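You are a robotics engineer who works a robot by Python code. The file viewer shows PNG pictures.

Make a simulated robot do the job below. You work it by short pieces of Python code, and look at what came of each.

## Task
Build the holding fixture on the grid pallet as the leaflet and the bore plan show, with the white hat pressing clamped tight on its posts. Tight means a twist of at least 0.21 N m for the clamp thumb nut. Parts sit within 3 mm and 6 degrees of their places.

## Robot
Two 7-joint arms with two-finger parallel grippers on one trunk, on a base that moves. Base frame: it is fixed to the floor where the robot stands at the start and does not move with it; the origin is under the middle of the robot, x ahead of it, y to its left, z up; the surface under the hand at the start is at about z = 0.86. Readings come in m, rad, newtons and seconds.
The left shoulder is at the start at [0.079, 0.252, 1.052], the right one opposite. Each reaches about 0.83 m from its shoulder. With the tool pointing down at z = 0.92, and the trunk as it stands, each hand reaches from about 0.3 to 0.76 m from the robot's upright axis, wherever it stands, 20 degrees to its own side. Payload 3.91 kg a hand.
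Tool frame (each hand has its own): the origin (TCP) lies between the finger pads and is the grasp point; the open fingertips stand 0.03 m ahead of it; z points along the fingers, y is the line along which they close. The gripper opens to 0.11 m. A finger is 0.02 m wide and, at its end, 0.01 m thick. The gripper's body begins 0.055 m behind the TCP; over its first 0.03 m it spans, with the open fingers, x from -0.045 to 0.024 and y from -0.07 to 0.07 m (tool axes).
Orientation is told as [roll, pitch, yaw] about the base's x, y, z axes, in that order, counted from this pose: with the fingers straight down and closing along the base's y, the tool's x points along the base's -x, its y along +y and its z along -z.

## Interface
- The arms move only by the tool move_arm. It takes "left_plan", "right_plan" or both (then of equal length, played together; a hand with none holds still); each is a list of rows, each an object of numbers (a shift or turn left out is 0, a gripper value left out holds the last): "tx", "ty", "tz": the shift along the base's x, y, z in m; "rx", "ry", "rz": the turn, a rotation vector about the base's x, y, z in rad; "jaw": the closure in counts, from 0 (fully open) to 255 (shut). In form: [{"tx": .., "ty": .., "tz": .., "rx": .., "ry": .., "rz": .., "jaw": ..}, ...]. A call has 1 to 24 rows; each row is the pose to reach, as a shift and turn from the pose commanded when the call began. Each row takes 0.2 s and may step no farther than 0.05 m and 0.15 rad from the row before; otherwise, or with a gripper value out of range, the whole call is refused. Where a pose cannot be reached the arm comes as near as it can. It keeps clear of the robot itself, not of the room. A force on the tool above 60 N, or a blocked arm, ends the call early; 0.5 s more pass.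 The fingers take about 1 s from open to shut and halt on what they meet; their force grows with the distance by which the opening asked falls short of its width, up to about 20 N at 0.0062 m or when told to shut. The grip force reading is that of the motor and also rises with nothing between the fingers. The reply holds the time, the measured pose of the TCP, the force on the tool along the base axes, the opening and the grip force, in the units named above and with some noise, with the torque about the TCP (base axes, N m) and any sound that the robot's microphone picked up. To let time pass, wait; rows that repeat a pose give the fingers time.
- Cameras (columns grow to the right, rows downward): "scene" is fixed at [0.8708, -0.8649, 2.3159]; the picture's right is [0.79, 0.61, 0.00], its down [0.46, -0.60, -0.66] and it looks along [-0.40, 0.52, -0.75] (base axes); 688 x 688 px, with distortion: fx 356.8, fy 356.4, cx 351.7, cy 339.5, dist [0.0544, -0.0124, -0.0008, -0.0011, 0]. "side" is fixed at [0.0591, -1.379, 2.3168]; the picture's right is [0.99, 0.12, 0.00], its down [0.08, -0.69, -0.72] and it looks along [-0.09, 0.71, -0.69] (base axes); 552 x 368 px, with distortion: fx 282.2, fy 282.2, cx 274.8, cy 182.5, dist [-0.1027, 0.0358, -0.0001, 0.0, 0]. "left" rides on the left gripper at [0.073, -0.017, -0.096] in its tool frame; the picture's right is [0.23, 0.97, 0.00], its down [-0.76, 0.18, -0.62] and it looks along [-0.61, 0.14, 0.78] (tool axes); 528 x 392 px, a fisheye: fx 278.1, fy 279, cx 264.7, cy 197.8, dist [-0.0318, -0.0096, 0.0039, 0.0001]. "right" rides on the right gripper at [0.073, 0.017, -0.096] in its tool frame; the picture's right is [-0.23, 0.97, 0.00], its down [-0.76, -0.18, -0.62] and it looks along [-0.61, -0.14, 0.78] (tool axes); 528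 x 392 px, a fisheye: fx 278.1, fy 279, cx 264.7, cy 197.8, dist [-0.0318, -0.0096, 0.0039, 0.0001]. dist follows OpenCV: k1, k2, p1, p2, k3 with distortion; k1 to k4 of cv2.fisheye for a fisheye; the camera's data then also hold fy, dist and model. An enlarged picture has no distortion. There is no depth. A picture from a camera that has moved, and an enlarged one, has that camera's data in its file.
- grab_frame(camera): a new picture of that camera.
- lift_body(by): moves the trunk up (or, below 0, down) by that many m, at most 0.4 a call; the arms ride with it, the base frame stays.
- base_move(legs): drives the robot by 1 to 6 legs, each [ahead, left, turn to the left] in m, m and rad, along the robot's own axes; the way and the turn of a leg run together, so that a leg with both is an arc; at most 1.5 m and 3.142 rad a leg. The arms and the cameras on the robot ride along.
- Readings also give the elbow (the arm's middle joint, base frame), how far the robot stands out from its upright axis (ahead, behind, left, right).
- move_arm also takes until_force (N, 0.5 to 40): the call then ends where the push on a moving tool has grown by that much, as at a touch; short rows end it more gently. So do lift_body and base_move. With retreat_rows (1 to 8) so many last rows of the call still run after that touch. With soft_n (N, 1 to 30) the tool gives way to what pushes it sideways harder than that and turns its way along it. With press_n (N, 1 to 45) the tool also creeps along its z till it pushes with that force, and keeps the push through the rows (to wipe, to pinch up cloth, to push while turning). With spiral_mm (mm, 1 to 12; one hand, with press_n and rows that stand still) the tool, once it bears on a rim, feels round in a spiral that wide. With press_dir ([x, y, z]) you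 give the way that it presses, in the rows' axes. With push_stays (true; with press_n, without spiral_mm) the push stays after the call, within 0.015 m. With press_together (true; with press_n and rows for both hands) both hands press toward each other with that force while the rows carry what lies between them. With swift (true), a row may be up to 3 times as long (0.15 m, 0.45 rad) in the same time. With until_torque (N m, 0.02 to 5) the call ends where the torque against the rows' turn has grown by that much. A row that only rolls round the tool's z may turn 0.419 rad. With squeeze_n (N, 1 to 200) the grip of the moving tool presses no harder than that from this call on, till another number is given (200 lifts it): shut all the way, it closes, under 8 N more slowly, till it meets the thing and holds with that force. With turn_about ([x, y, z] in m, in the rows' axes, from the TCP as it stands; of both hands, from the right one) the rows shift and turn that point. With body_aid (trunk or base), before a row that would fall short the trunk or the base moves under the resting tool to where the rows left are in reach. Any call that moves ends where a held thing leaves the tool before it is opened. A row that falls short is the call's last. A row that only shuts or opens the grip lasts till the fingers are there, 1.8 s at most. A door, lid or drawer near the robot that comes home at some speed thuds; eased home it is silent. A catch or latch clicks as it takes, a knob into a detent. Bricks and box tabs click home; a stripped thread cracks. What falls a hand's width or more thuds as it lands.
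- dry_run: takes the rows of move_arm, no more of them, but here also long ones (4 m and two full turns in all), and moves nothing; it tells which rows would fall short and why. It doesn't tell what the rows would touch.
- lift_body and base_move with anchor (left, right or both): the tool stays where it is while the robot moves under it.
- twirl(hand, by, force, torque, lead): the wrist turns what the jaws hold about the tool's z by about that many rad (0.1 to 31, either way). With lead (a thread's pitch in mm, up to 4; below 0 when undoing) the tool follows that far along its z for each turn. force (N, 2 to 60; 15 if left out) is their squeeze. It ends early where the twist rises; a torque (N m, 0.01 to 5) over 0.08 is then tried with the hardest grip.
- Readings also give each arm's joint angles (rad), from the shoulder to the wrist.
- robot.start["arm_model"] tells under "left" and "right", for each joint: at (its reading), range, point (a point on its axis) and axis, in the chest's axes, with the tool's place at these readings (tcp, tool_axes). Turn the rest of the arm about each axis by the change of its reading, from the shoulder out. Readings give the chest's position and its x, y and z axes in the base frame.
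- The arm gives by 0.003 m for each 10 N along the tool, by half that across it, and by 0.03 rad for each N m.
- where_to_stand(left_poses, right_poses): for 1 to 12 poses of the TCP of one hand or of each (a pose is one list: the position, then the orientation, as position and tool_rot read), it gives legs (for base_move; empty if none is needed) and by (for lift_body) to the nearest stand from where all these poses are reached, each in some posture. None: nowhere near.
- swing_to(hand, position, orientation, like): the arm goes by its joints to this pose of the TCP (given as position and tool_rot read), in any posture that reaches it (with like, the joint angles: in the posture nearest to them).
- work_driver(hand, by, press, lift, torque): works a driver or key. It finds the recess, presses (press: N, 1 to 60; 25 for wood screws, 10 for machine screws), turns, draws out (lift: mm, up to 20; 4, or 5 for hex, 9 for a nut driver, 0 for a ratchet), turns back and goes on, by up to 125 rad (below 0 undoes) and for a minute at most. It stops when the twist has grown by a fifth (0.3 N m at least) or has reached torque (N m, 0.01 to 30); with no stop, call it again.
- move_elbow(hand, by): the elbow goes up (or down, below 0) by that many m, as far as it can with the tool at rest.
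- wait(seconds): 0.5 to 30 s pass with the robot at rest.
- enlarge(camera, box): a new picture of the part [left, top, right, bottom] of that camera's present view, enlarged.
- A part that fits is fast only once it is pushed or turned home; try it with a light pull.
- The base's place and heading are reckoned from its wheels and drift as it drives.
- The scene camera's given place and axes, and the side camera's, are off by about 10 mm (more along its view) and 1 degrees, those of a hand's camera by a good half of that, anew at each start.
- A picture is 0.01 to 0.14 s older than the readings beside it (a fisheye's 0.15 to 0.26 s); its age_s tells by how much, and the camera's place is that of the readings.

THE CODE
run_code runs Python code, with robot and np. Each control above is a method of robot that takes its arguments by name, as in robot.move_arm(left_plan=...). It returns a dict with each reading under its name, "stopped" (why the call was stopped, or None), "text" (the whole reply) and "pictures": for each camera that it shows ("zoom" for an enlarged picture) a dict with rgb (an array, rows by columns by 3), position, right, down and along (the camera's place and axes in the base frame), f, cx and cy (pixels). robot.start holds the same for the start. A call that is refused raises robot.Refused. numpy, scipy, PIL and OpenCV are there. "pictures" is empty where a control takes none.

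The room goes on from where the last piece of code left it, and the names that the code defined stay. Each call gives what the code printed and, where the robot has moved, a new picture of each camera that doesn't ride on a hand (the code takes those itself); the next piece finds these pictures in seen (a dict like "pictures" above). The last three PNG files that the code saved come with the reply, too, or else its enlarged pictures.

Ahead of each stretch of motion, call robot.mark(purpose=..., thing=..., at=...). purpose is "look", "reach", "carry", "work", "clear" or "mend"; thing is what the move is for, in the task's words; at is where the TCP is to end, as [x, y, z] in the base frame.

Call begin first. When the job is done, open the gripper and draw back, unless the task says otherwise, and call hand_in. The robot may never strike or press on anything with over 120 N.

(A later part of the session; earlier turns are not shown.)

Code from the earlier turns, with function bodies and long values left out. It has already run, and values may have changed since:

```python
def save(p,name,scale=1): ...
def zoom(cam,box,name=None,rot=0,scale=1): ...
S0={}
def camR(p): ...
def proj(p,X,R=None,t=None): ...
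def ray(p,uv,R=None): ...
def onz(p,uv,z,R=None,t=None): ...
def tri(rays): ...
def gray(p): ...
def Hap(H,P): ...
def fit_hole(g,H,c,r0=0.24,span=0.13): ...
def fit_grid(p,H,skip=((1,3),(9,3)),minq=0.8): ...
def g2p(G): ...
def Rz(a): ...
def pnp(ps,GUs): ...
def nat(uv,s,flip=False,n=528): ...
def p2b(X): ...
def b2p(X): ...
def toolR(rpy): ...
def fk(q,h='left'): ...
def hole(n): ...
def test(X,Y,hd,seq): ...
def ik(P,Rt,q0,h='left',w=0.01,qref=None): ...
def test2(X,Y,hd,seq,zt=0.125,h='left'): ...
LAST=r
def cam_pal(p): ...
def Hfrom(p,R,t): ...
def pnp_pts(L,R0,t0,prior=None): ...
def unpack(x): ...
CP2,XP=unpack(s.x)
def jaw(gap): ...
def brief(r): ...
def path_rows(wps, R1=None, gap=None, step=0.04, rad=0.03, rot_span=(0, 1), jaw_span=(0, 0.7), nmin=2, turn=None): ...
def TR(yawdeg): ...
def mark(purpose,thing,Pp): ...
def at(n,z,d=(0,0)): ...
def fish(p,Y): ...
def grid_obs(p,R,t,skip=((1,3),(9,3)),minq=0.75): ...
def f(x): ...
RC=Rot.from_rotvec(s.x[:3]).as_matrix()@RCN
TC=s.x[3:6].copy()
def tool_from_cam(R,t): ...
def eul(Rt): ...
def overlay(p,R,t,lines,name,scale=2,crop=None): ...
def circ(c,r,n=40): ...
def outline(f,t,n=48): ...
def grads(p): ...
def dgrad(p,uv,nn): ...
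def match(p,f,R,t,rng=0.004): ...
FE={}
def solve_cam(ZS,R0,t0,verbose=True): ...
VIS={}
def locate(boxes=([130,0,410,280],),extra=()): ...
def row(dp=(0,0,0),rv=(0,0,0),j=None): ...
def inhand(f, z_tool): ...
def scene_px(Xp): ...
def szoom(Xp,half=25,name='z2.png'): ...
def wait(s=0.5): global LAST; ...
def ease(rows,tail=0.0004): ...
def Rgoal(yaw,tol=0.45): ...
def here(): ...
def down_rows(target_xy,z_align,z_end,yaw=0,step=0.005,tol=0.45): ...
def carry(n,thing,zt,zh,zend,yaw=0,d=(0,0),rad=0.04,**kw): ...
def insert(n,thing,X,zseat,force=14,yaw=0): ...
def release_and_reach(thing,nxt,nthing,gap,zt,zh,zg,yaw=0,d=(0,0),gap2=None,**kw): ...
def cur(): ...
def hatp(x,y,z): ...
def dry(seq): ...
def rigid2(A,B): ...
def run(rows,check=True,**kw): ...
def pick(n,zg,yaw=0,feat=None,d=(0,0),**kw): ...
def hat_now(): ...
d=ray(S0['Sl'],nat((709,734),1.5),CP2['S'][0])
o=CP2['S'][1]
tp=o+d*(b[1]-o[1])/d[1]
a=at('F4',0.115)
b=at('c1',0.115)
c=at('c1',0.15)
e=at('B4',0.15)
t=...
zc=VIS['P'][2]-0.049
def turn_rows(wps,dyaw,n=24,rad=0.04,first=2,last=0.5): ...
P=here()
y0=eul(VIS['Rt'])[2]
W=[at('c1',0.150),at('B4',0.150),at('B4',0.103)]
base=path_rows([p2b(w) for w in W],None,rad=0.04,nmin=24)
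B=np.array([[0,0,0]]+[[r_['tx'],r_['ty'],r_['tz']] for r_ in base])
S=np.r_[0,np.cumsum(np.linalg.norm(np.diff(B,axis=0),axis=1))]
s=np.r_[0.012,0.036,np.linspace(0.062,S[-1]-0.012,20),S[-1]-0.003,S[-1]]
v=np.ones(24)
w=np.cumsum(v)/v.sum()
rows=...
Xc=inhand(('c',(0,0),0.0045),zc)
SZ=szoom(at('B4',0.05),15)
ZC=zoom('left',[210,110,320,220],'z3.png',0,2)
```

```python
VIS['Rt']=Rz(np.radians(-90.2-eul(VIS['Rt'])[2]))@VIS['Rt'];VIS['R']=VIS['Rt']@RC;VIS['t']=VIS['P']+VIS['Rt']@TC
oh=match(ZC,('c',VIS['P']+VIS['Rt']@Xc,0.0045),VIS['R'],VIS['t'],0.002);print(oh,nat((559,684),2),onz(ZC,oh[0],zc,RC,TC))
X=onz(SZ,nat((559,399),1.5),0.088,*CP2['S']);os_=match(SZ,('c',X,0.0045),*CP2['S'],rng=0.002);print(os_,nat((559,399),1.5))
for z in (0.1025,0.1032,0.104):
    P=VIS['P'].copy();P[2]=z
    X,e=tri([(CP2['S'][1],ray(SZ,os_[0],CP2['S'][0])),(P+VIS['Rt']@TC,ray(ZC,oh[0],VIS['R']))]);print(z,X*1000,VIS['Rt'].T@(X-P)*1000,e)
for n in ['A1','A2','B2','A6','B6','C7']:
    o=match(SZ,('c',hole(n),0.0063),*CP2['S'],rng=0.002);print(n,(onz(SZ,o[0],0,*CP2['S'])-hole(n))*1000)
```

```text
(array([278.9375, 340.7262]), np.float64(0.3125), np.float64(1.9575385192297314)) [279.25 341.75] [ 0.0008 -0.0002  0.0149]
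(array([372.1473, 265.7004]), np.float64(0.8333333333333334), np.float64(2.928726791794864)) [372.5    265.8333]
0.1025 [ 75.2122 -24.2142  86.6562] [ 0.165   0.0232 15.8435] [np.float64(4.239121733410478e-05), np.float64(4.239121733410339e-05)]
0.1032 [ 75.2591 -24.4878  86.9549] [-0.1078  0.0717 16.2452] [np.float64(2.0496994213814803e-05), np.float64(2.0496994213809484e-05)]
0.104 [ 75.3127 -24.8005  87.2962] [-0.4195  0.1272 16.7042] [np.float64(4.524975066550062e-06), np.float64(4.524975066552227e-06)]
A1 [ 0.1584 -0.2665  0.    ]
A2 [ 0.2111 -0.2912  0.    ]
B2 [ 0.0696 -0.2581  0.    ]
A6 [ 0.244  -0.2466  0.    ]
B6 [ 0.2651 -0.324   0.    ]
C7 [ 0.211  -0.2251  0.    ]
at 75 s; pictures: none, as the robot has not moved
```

```python
mark('work','clamp',at('B4',0.070))
run(down_rows(at('B4',0),0.098,0.063,-90),until_force=9)
locate();save(VIS['Z'][0],'z1.png',2)
SZ=szoom(at('B4',0.05),15)
```

```text
t 77.4 P [ 75.9 -26.4  69.5] rot [  0.     0.11 -90.1 ] F [0.3 0.7 1. ] T [-0.01 -0.05  0.  ] gap 0.0219 grip 20.0 q [1.834, 2.276, -1.192, 1.998, 1.81, -1.614, -1.185] stopped: stopped in row 9 (left hand): the force on the tool changed by as much as was asked; the commanded pose now lies on the row's line, as far along as the tool got
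   >> left joints allow a turn about the tool's z of: [1.745, -4.538]
   >> stops so far: 1, the hardest at 86 N
   >> stopped in row 9 (left hand): the force on the tool changed by as much as was asked; the commanded pose now lies on the row's line, as far along as the tool got
   fit n 23 med mm 0.11 bad [('A4', 1.2)]
   vision TCP [ 75.51 -25.45  69.29] rot [  0.04   0.07 -90.13]  minus reading [-0.4  1.  -0.2] [ 1.4 -0.7 -0.6] [ 0.   -0.04 -0.05]
at 77 s; pictures: scene, side, z1.png, z2.png
```

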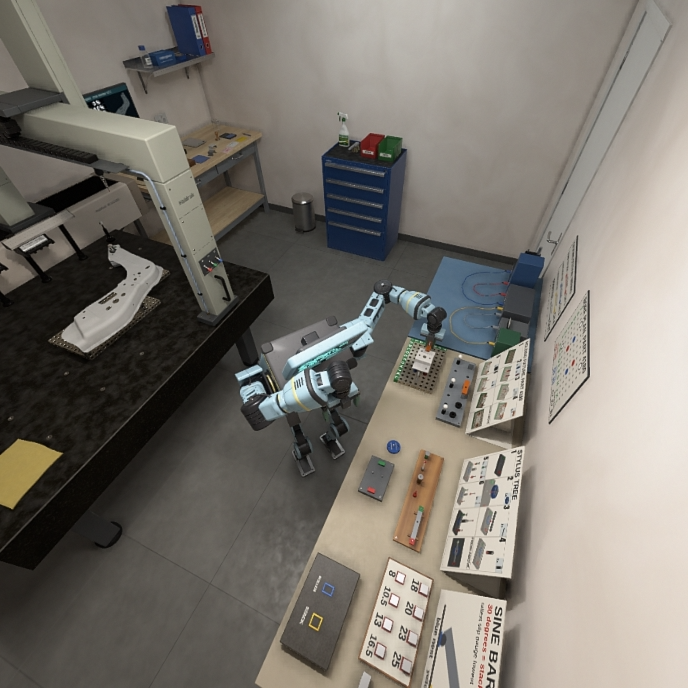

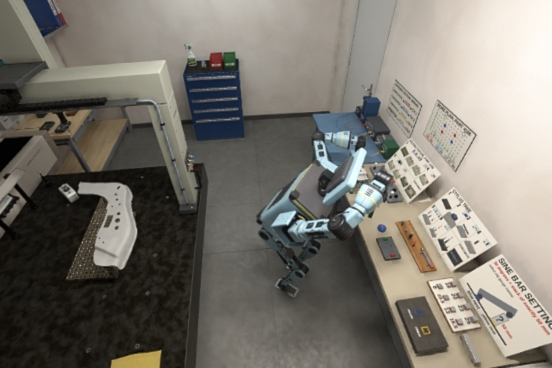

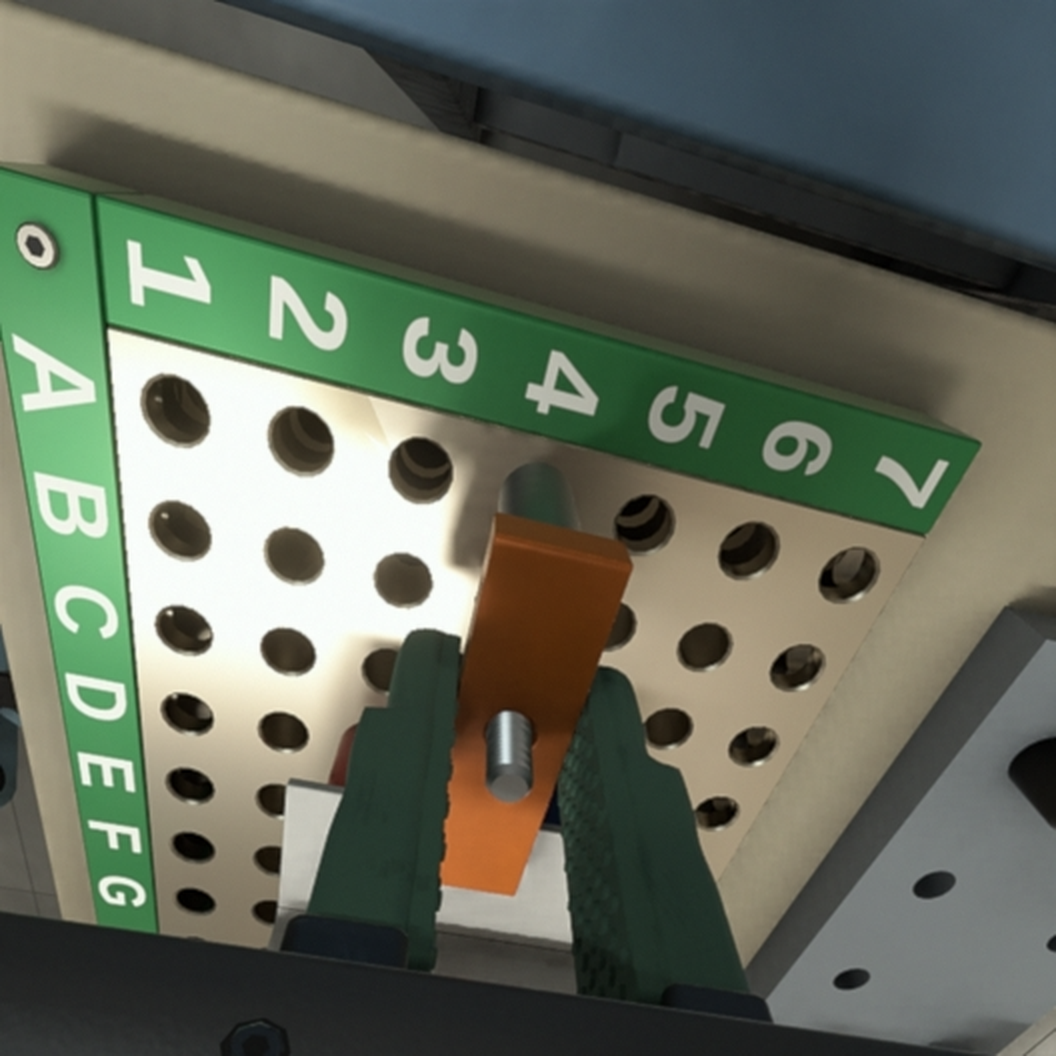

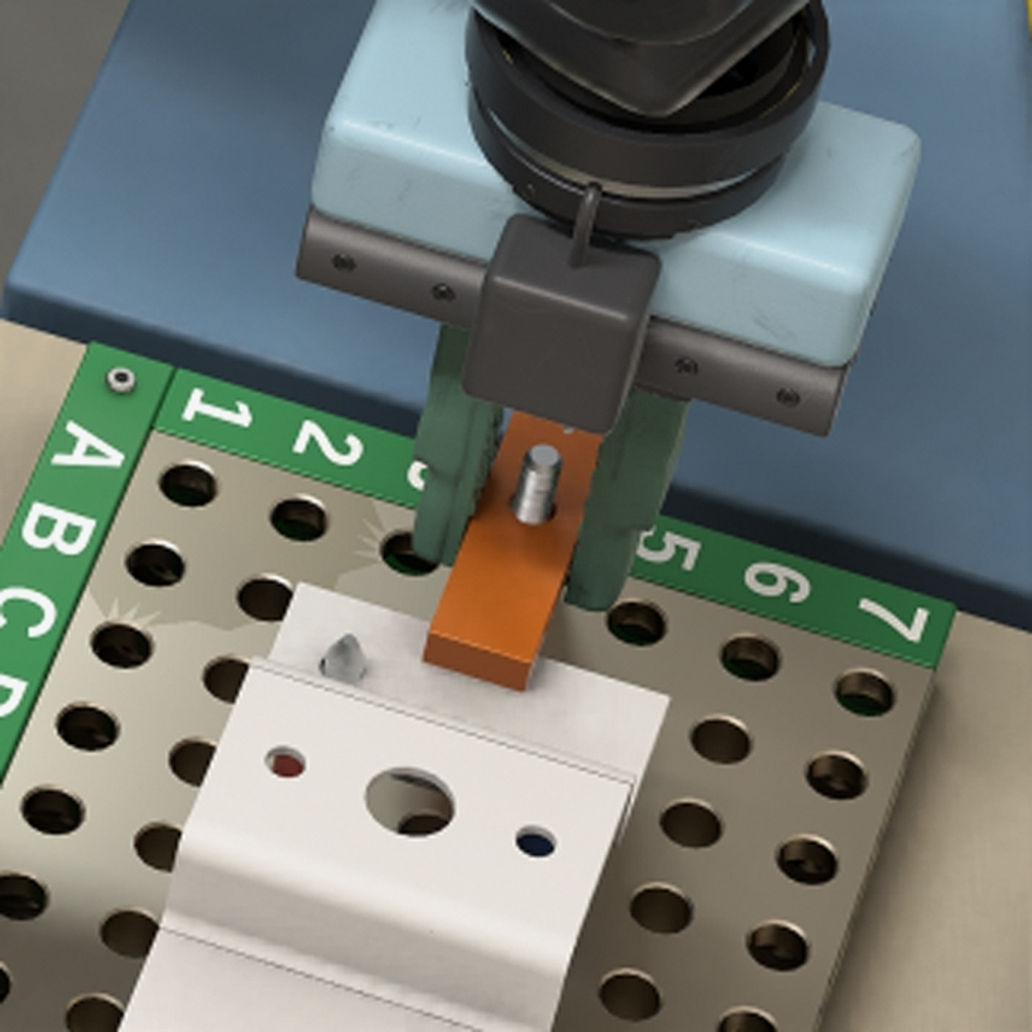

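```python
for n in ['A4','C4']: FE.pop(n,None)
for n in ['tblue1','tblue2','tred1','tred2']: FE[n]=('c',at(n[1:],-0.0036),0.0063)
release_and_reach('clamp','c2','clamp',0.039,0.125,0.090,0.066,yaw=-90)
SZ=szoom(at('F4',0.04),15)
print(dry([(at('c2',0.066),-90),(at('c2',0.15),-90),(at('K4',0.15),-90),(at('K4',0.07),-90)]))
```

```text
t 78.0 P [ 75.9 -26.5  69.5] rot [  0.     0.11 -90.1 ] F [0.3 0.3 0.1] T [-0.02  0.01  0.01] gap 0.0386 grip 0.0 q [1.834, 2.278, -1.192, 1.998, 1.81, -1.614, -1.185] stopped: None
   >> left joints allow a turn about the tool's z of: [1.745, -4.538]
   >> stops so far: 1, the hardest at 86 N
t 81.9 P [ 296.5 -212.4   89.9] rot [ -0.34   0.06 -90.05] F [0.6 0.7 0. ] T [ 0.02 -0.   -0.02] gap 0.0386 grip 0.2 q [0.099, 2.019, 0.318, 1.325, 2.005, -1.494, -1.038] stopped: None
   >> left joints allow a turn about the tool's z of: [1.92, -4.363]
   >> stops so far: 1, the hardest at 86 N
   fit n 7 med mm 0.06 bad []
   vision TCP [ 296.79 -210.21   91.06] rot [ -0.34   0.07 -90.02]  minus reading [0.3 2.2 1.1] [0.6 0.7 1.3] [-0.   -0.01  0.03]
every row is in reach
at 82 s; pictures: scene, side, z1.png, z2.png
```

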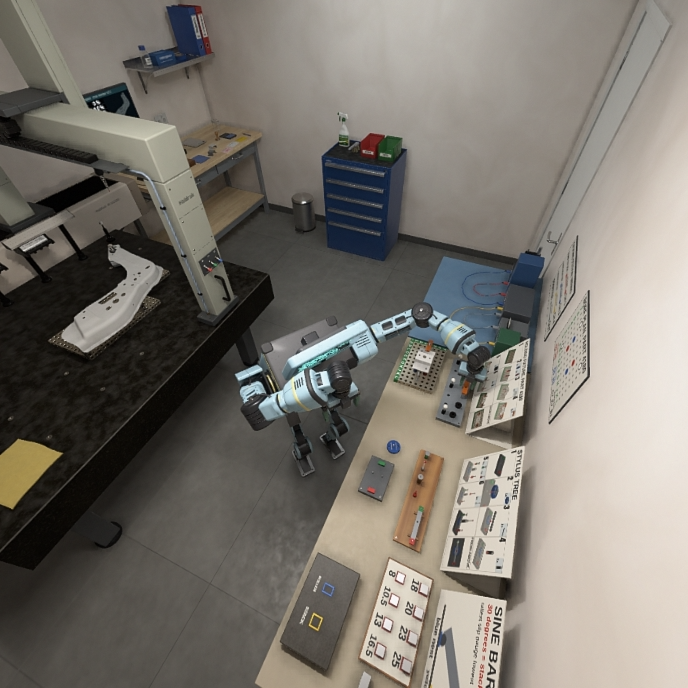

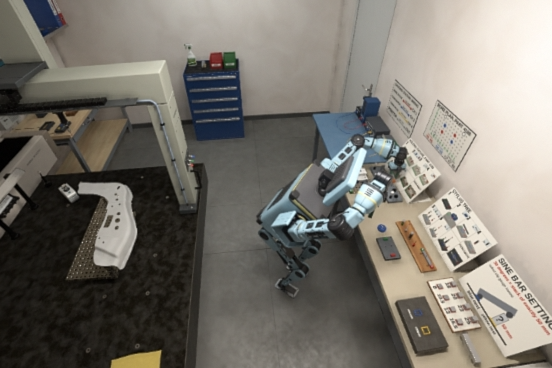

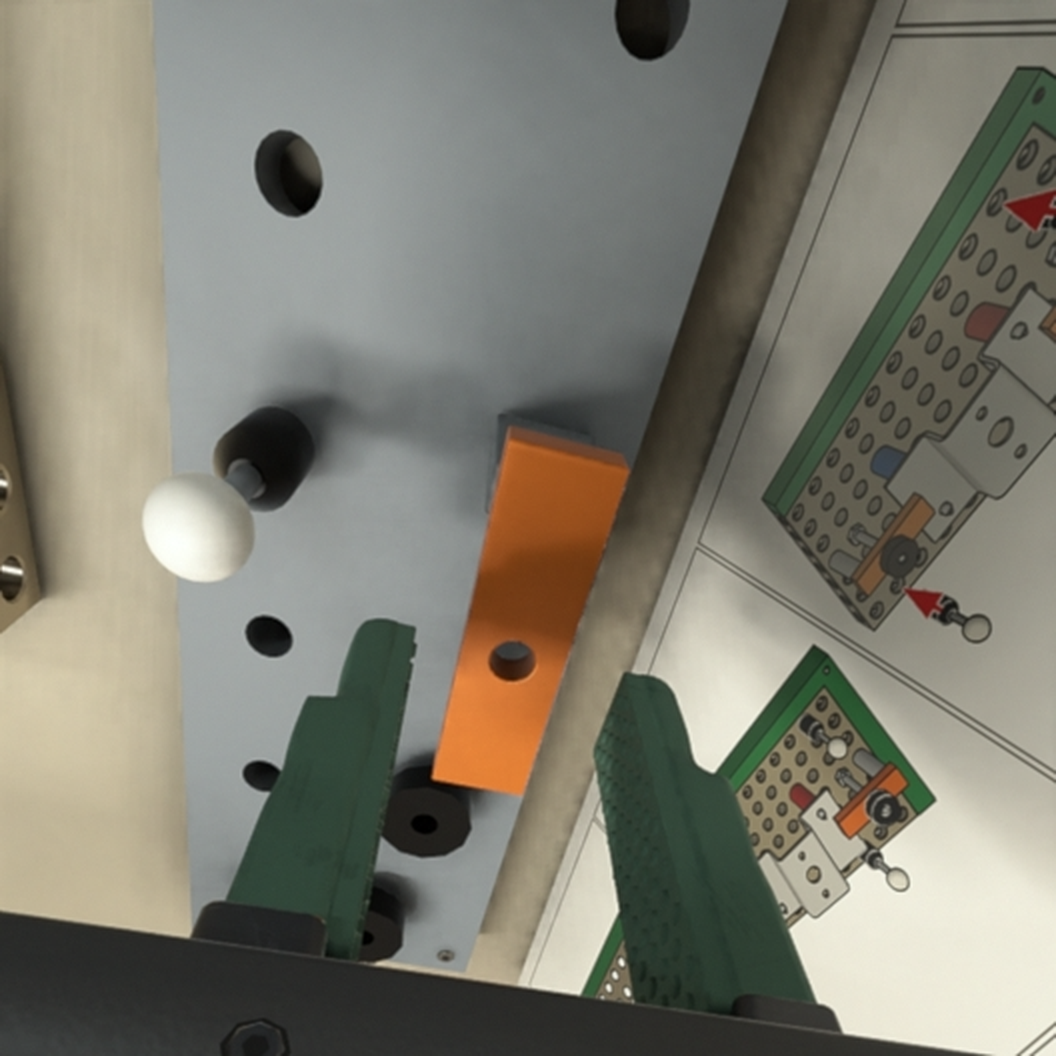

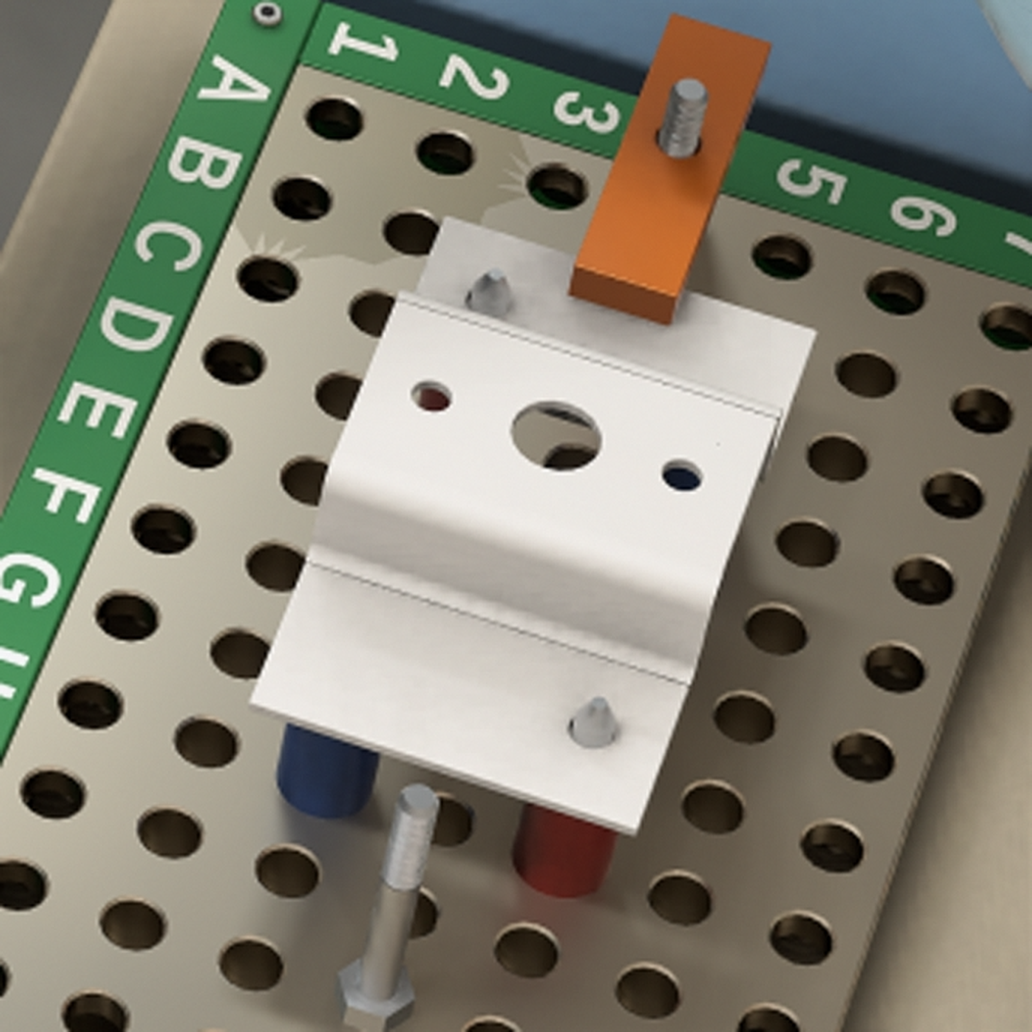

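```python
pick('c2',0.066,yaw=-90)
FE.pop('c2');locate();zc=VIS['P'][2]-0.049
Xc=inhand(('c',(0,0),0.0045),zc)
assert 0.019<LAST['left_finger_gap']<0.024
carry('K4','clamp',0.128,0.103,0.070,yaw=-90,rad=0.025)
Xc=inhand(('c',(0,0),0.0045),zc)
SZ=szoom(at('K4',0.05),15)
X=VIS['P']+VIS['Rt']@Xc;print(X*1000)
os_=match(SZ,('c',X,0.0045),*CP2['S'],rng=0.003);print(os_,onz(SZ,os_[0],here()[2]-zc,*CP2['S'])*1000)
```

```text
t 83.2 P [ 296.2 -210.3   66.5] rot [ -0.34   0.11 -90.05] F [ 0.1 -0.7  0.2] T [0.02 0.04 0.01] gap 0.0386 grip 0.0 q [0.075, 1.993, 0.309, 1.351, 1.984, -1.449, -1.028] stopped: None
   >> left joints allow a turn about the tool's z of: [1.92, -4.363]
   >> stops so far: 1, the hardest at 86 N
   fit n 6 med mm 0.08 bad []
   vision TCP [ 296.78 -209.02   69.65] rot [ -0.32   0.1  -90.  ]  minus reading [0.6 1.3 3.1] [0.6 1.1 3.9] [-0.   -0.02  0.02]
t 83.8 P [ 296.2 -210.3   66.6] rot [ -0.34   0.06 -90.05] F [ 1.3 -0.3 -0.1] T [-0.04  0.01 -0.02] gap 0.0219 grip 20.7 q [0.075, 1.993, 0.309, 1.351, 1.984, -1.449, -1.028] stopped: None
   >> left joints allow a turn about the tool's z of: [1.92, -4.363]
   >> stops so far: 1, the hardest at 86 N
   fit n 4 med mm 0.03 bad []
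   vision TCP [ 296.65 -209.52   66.39] rot [ -0.3    0.08 -90.02]  minus reading [ 0.5  0.8 -0.3] [0.6 0.5 0.5] [ 0.01 -0.01  0.  ]
   in hand [-0.43 -0.27 17.39] q 0.73
t 86.5 P [  76.1 -225.5  102.7] rot [  0.     0.11 -90.16] F [ 0.3  0.2 -0.1] T [ 0.04 -0.02  0.02] gap 0.0219 grip 19.9 q [1.337, 1.986, -0.532, 2.248, 1.972, -1.593, -0.525] stopped: None
   >> left joints allow a turn about the tool's z of: [2.443, -3.84]
   >> stops so far: 1, the hardest at 86 N
   fit n 20 med mm 0.07 bad []
   vision TCP [  74.19 -224.79  102.2 ] rot [  0.16   0.04 -90.11]  minus reading [-1.9  0.7 -0.5] [-0.9  0.1 -0.3] [ 0.2  -0.05  0.02]
   in hand [-0.47 -0.19 17.39] q 0.98
[  74.0484 -225.2449   84.8072]
(array([368.811 , 288.9539]), np.float64(0.5208333333333334), np.float64(2.0670585646217607)) [  75.5987 -225.1742   84.808 ]
at 86 s; pictures: scene, side, z1.png, z2.png
```

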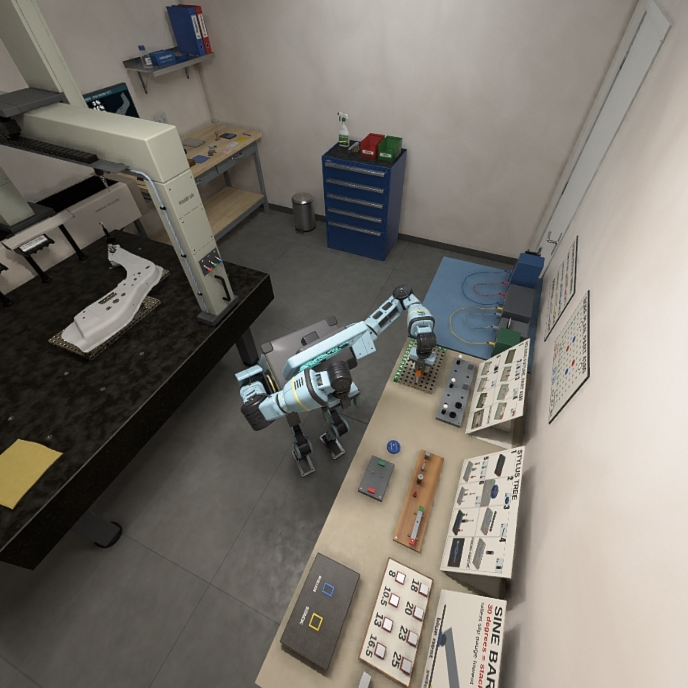

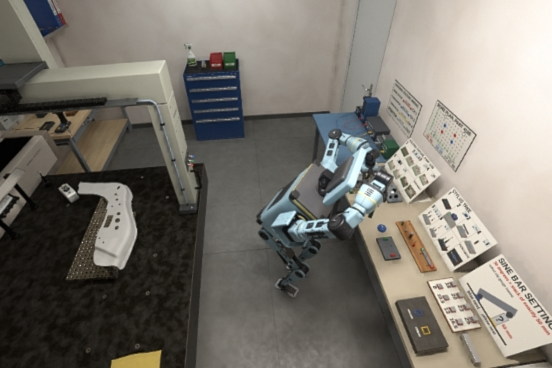

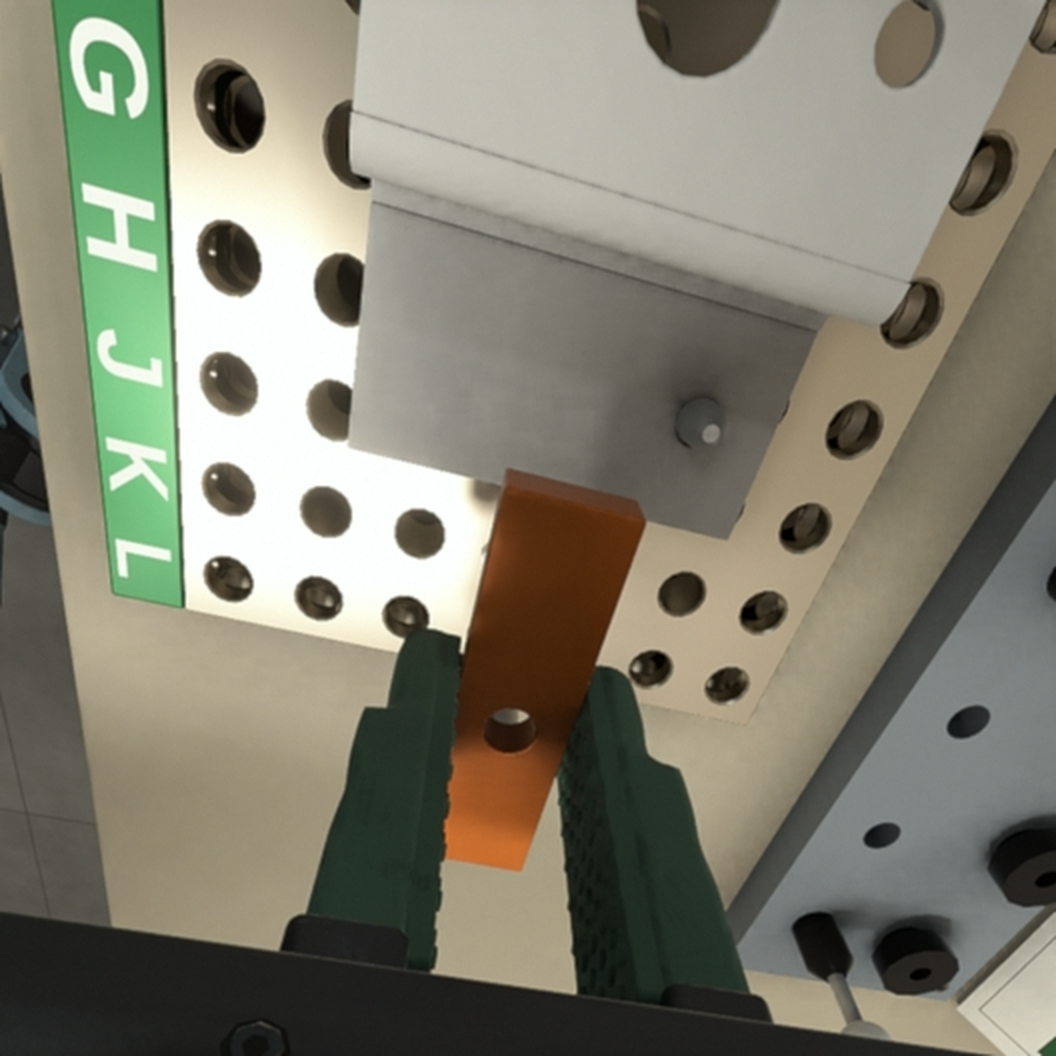

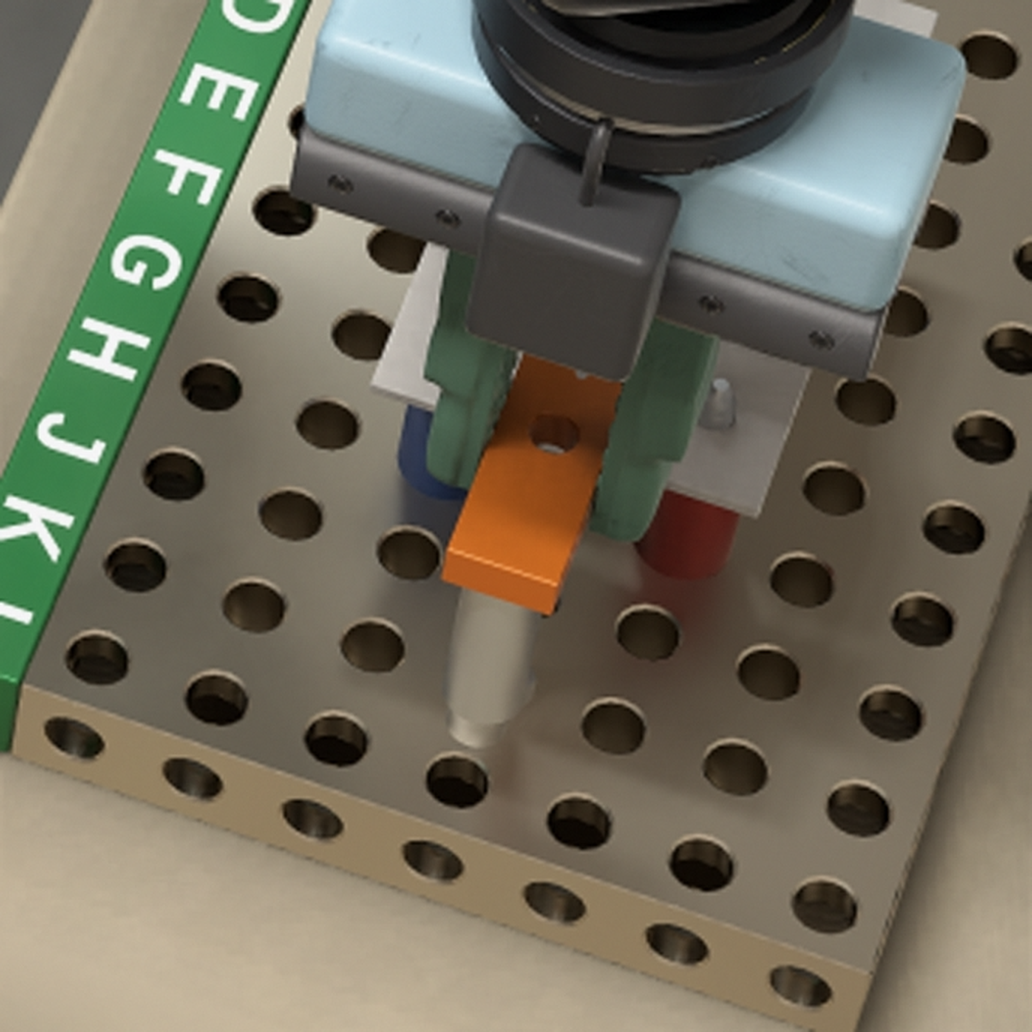

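```python
VIS['P'][:2]=(0.0753,-0.225)
mark('work','clamp',at('K4',0.0705))
run(down_rows(at('K4',0),0.098,0.063,-90),until_force=9)
locate();save(VIS['Z'][0],'z1.png',2)
SZ=szoom(at('K4',0.05),15)
SN=szoom((XP['n1']+XP['n2'])/2,15,'z3.png')
for n in ['n1','n2']:
    o=match(SN,FE[n],*CP2['S']);print(n,(onz(SN,o[0],XP[n][2],*CP2['S'])-XP[n])*1000,o[1])
```

```text
t 88.7 P [  74.8 -224.7   71.3] rot [  0.     0.11 -90.22] F [ 0.2 -0.1  0.4] T [ 0.05 -0.06  0.  ] gap 0.0219 grip 19.9 q [1.332, 1.995, -0.635, 2.288, 1.908, -1.497, -0.524] stopped: stopped in row 8 (left hand): the force on the tool changed by as much as was asked; the commanded pose now lies on the row's line, as far along as the tool got
   >> left joints allow a turn about the tool's z of: [2.443, -3.84]
   >> stops so far: 1, the hardest at 86 N
   >> stopped in row 8 (left hand): the force on the tool changed by as much as was asked; the commanded pose now lies on the row's line, as far along as the tool got
   fit n 15 med mm 0.11 bad []
   vision TCP [  75.19 -224.72   70.52] rot [  0.22   0.03 -90.17]  minus reading [ 0.4 -0.  -0.8] [ 1.2  0.4 -0.1] [ 0.17 -0.02  0.04]
n1 [ 0.2379 -0.2244 -0.    ] 1.0
n2 [ 0.1921 -0.2427  0.    ] 1.0
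at 89 s; pictures: scene, side, z1.png, z2.png, z3.png
```

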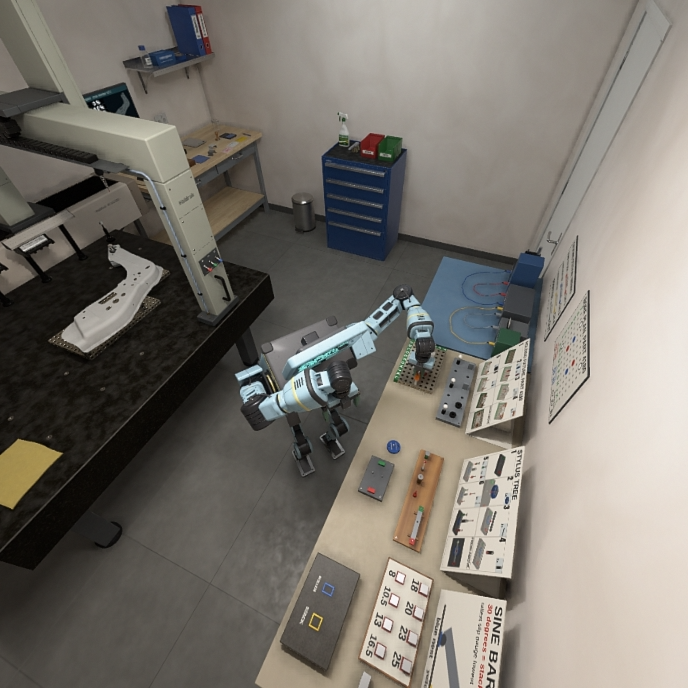

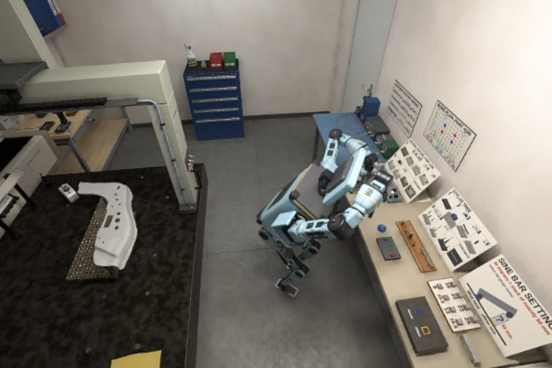

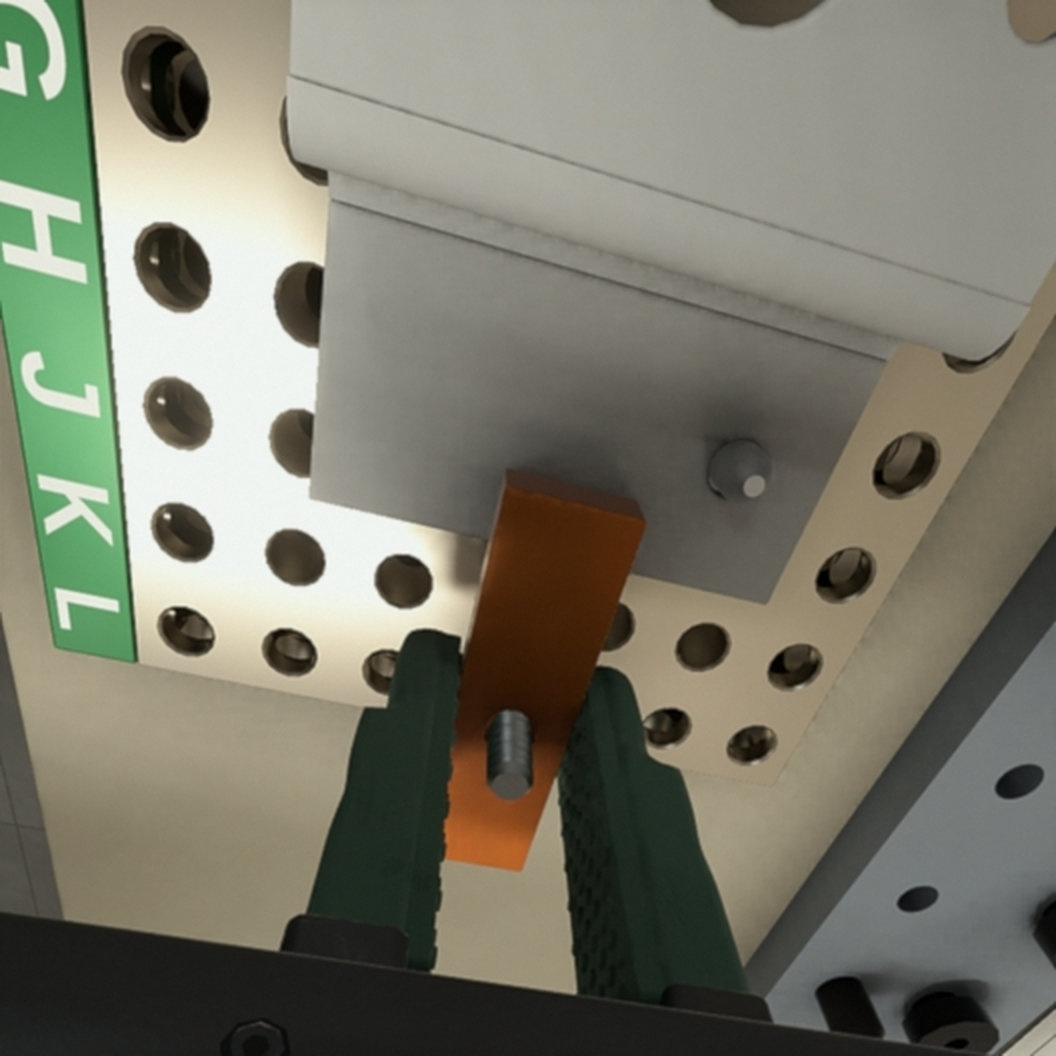

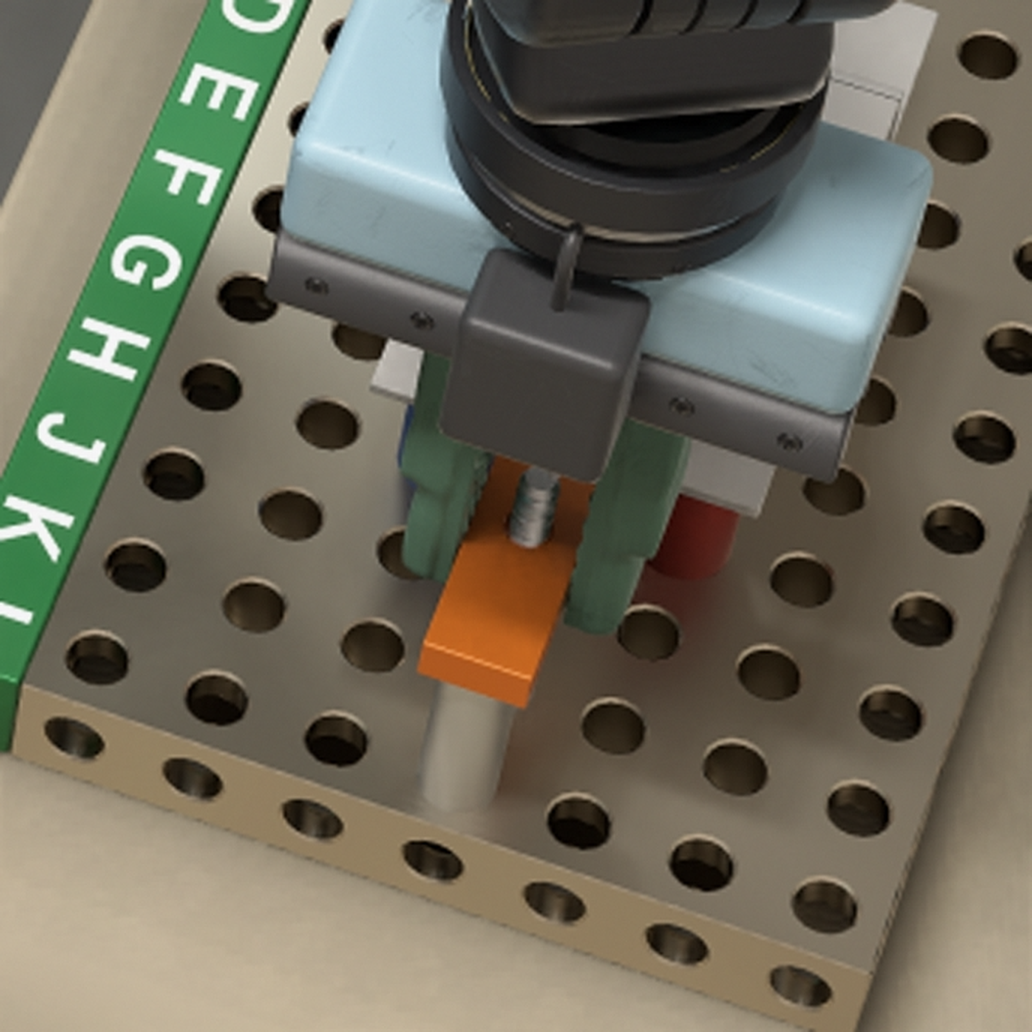

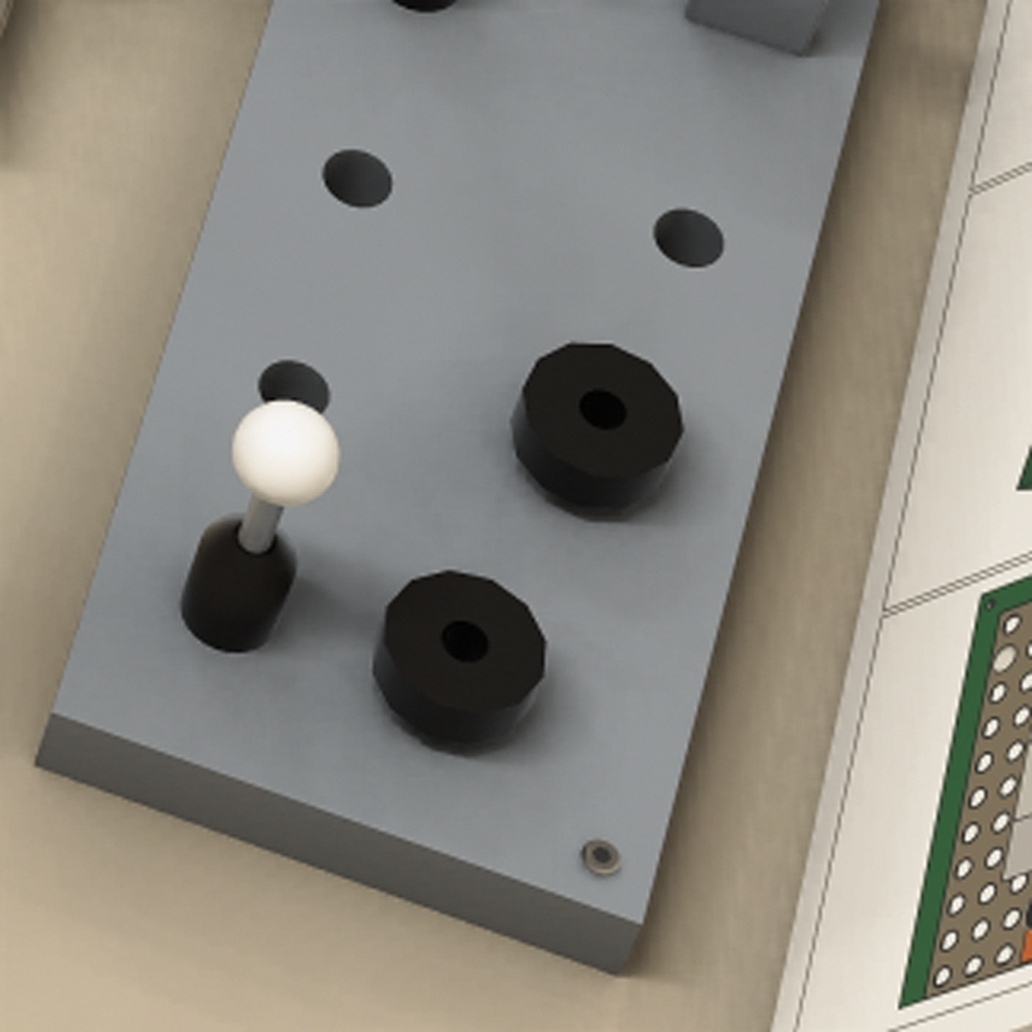

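```python
for n in ['J4','L4']: FE.pop(n,None)
FE['theel2']=('c',np.array([0.297,-0.235,-0.0036]),0.0063);FE['theel1']=('c',np.array([0.297,-0.105,-0.0036]),0.0063)
release_and_reach('clamp','n1','clamp thumb nut',0.039,0.125,0.055,0.0305,yaw=-10.2,gap2=0.046,rot_span=(0.13,0.85))
SZ=szoom(at('F4',0.04),15)
```

```text
t 89.3 P [  74.8 -224.8   71.2] rot [  0.     0.11 -90.22] F [ 0.1  0.1 -0.1] T [-0.03  0.06 -0.04] gap 0.039 grip 0.1 q [1.332, 1.997, -0.635, 2.29, 1.908, -1.497, -0.522] stopped: None
   >> left joints allow a turn about the tool's z of: [2.443, -3.84]
   >> stops so far: 1, the hardest at 86 N
t 92.7 P [ 289.4 -293.8   55.1] rot [ -0.29   0.34 -10.  ] F [-0.2 -0.  -1. ] T [-0.03 -0.01 -0.01] gap 0.0448 grip 0.0 q [-0.045, 2.18, 0.305, 1.412, 2.143, -1.295, 0.489] stopped: None
   >> left joints allow a turn about the tool's z of: [3.491, -2.793]
   >> stops so far: 1, the hardest at 86 N
   fit n 5 med mm 0.06 bad []
   vision TCP [ 288.97 -292.2    58.11] rot [-0.23  0.28 -9.97]  minus reading [-0.5  1.6  3. ] [-0.8  0.5  3. ] [-0.    0.    0.02]
at 93 s; pictures: scene, side, z1.png, z2.png
```

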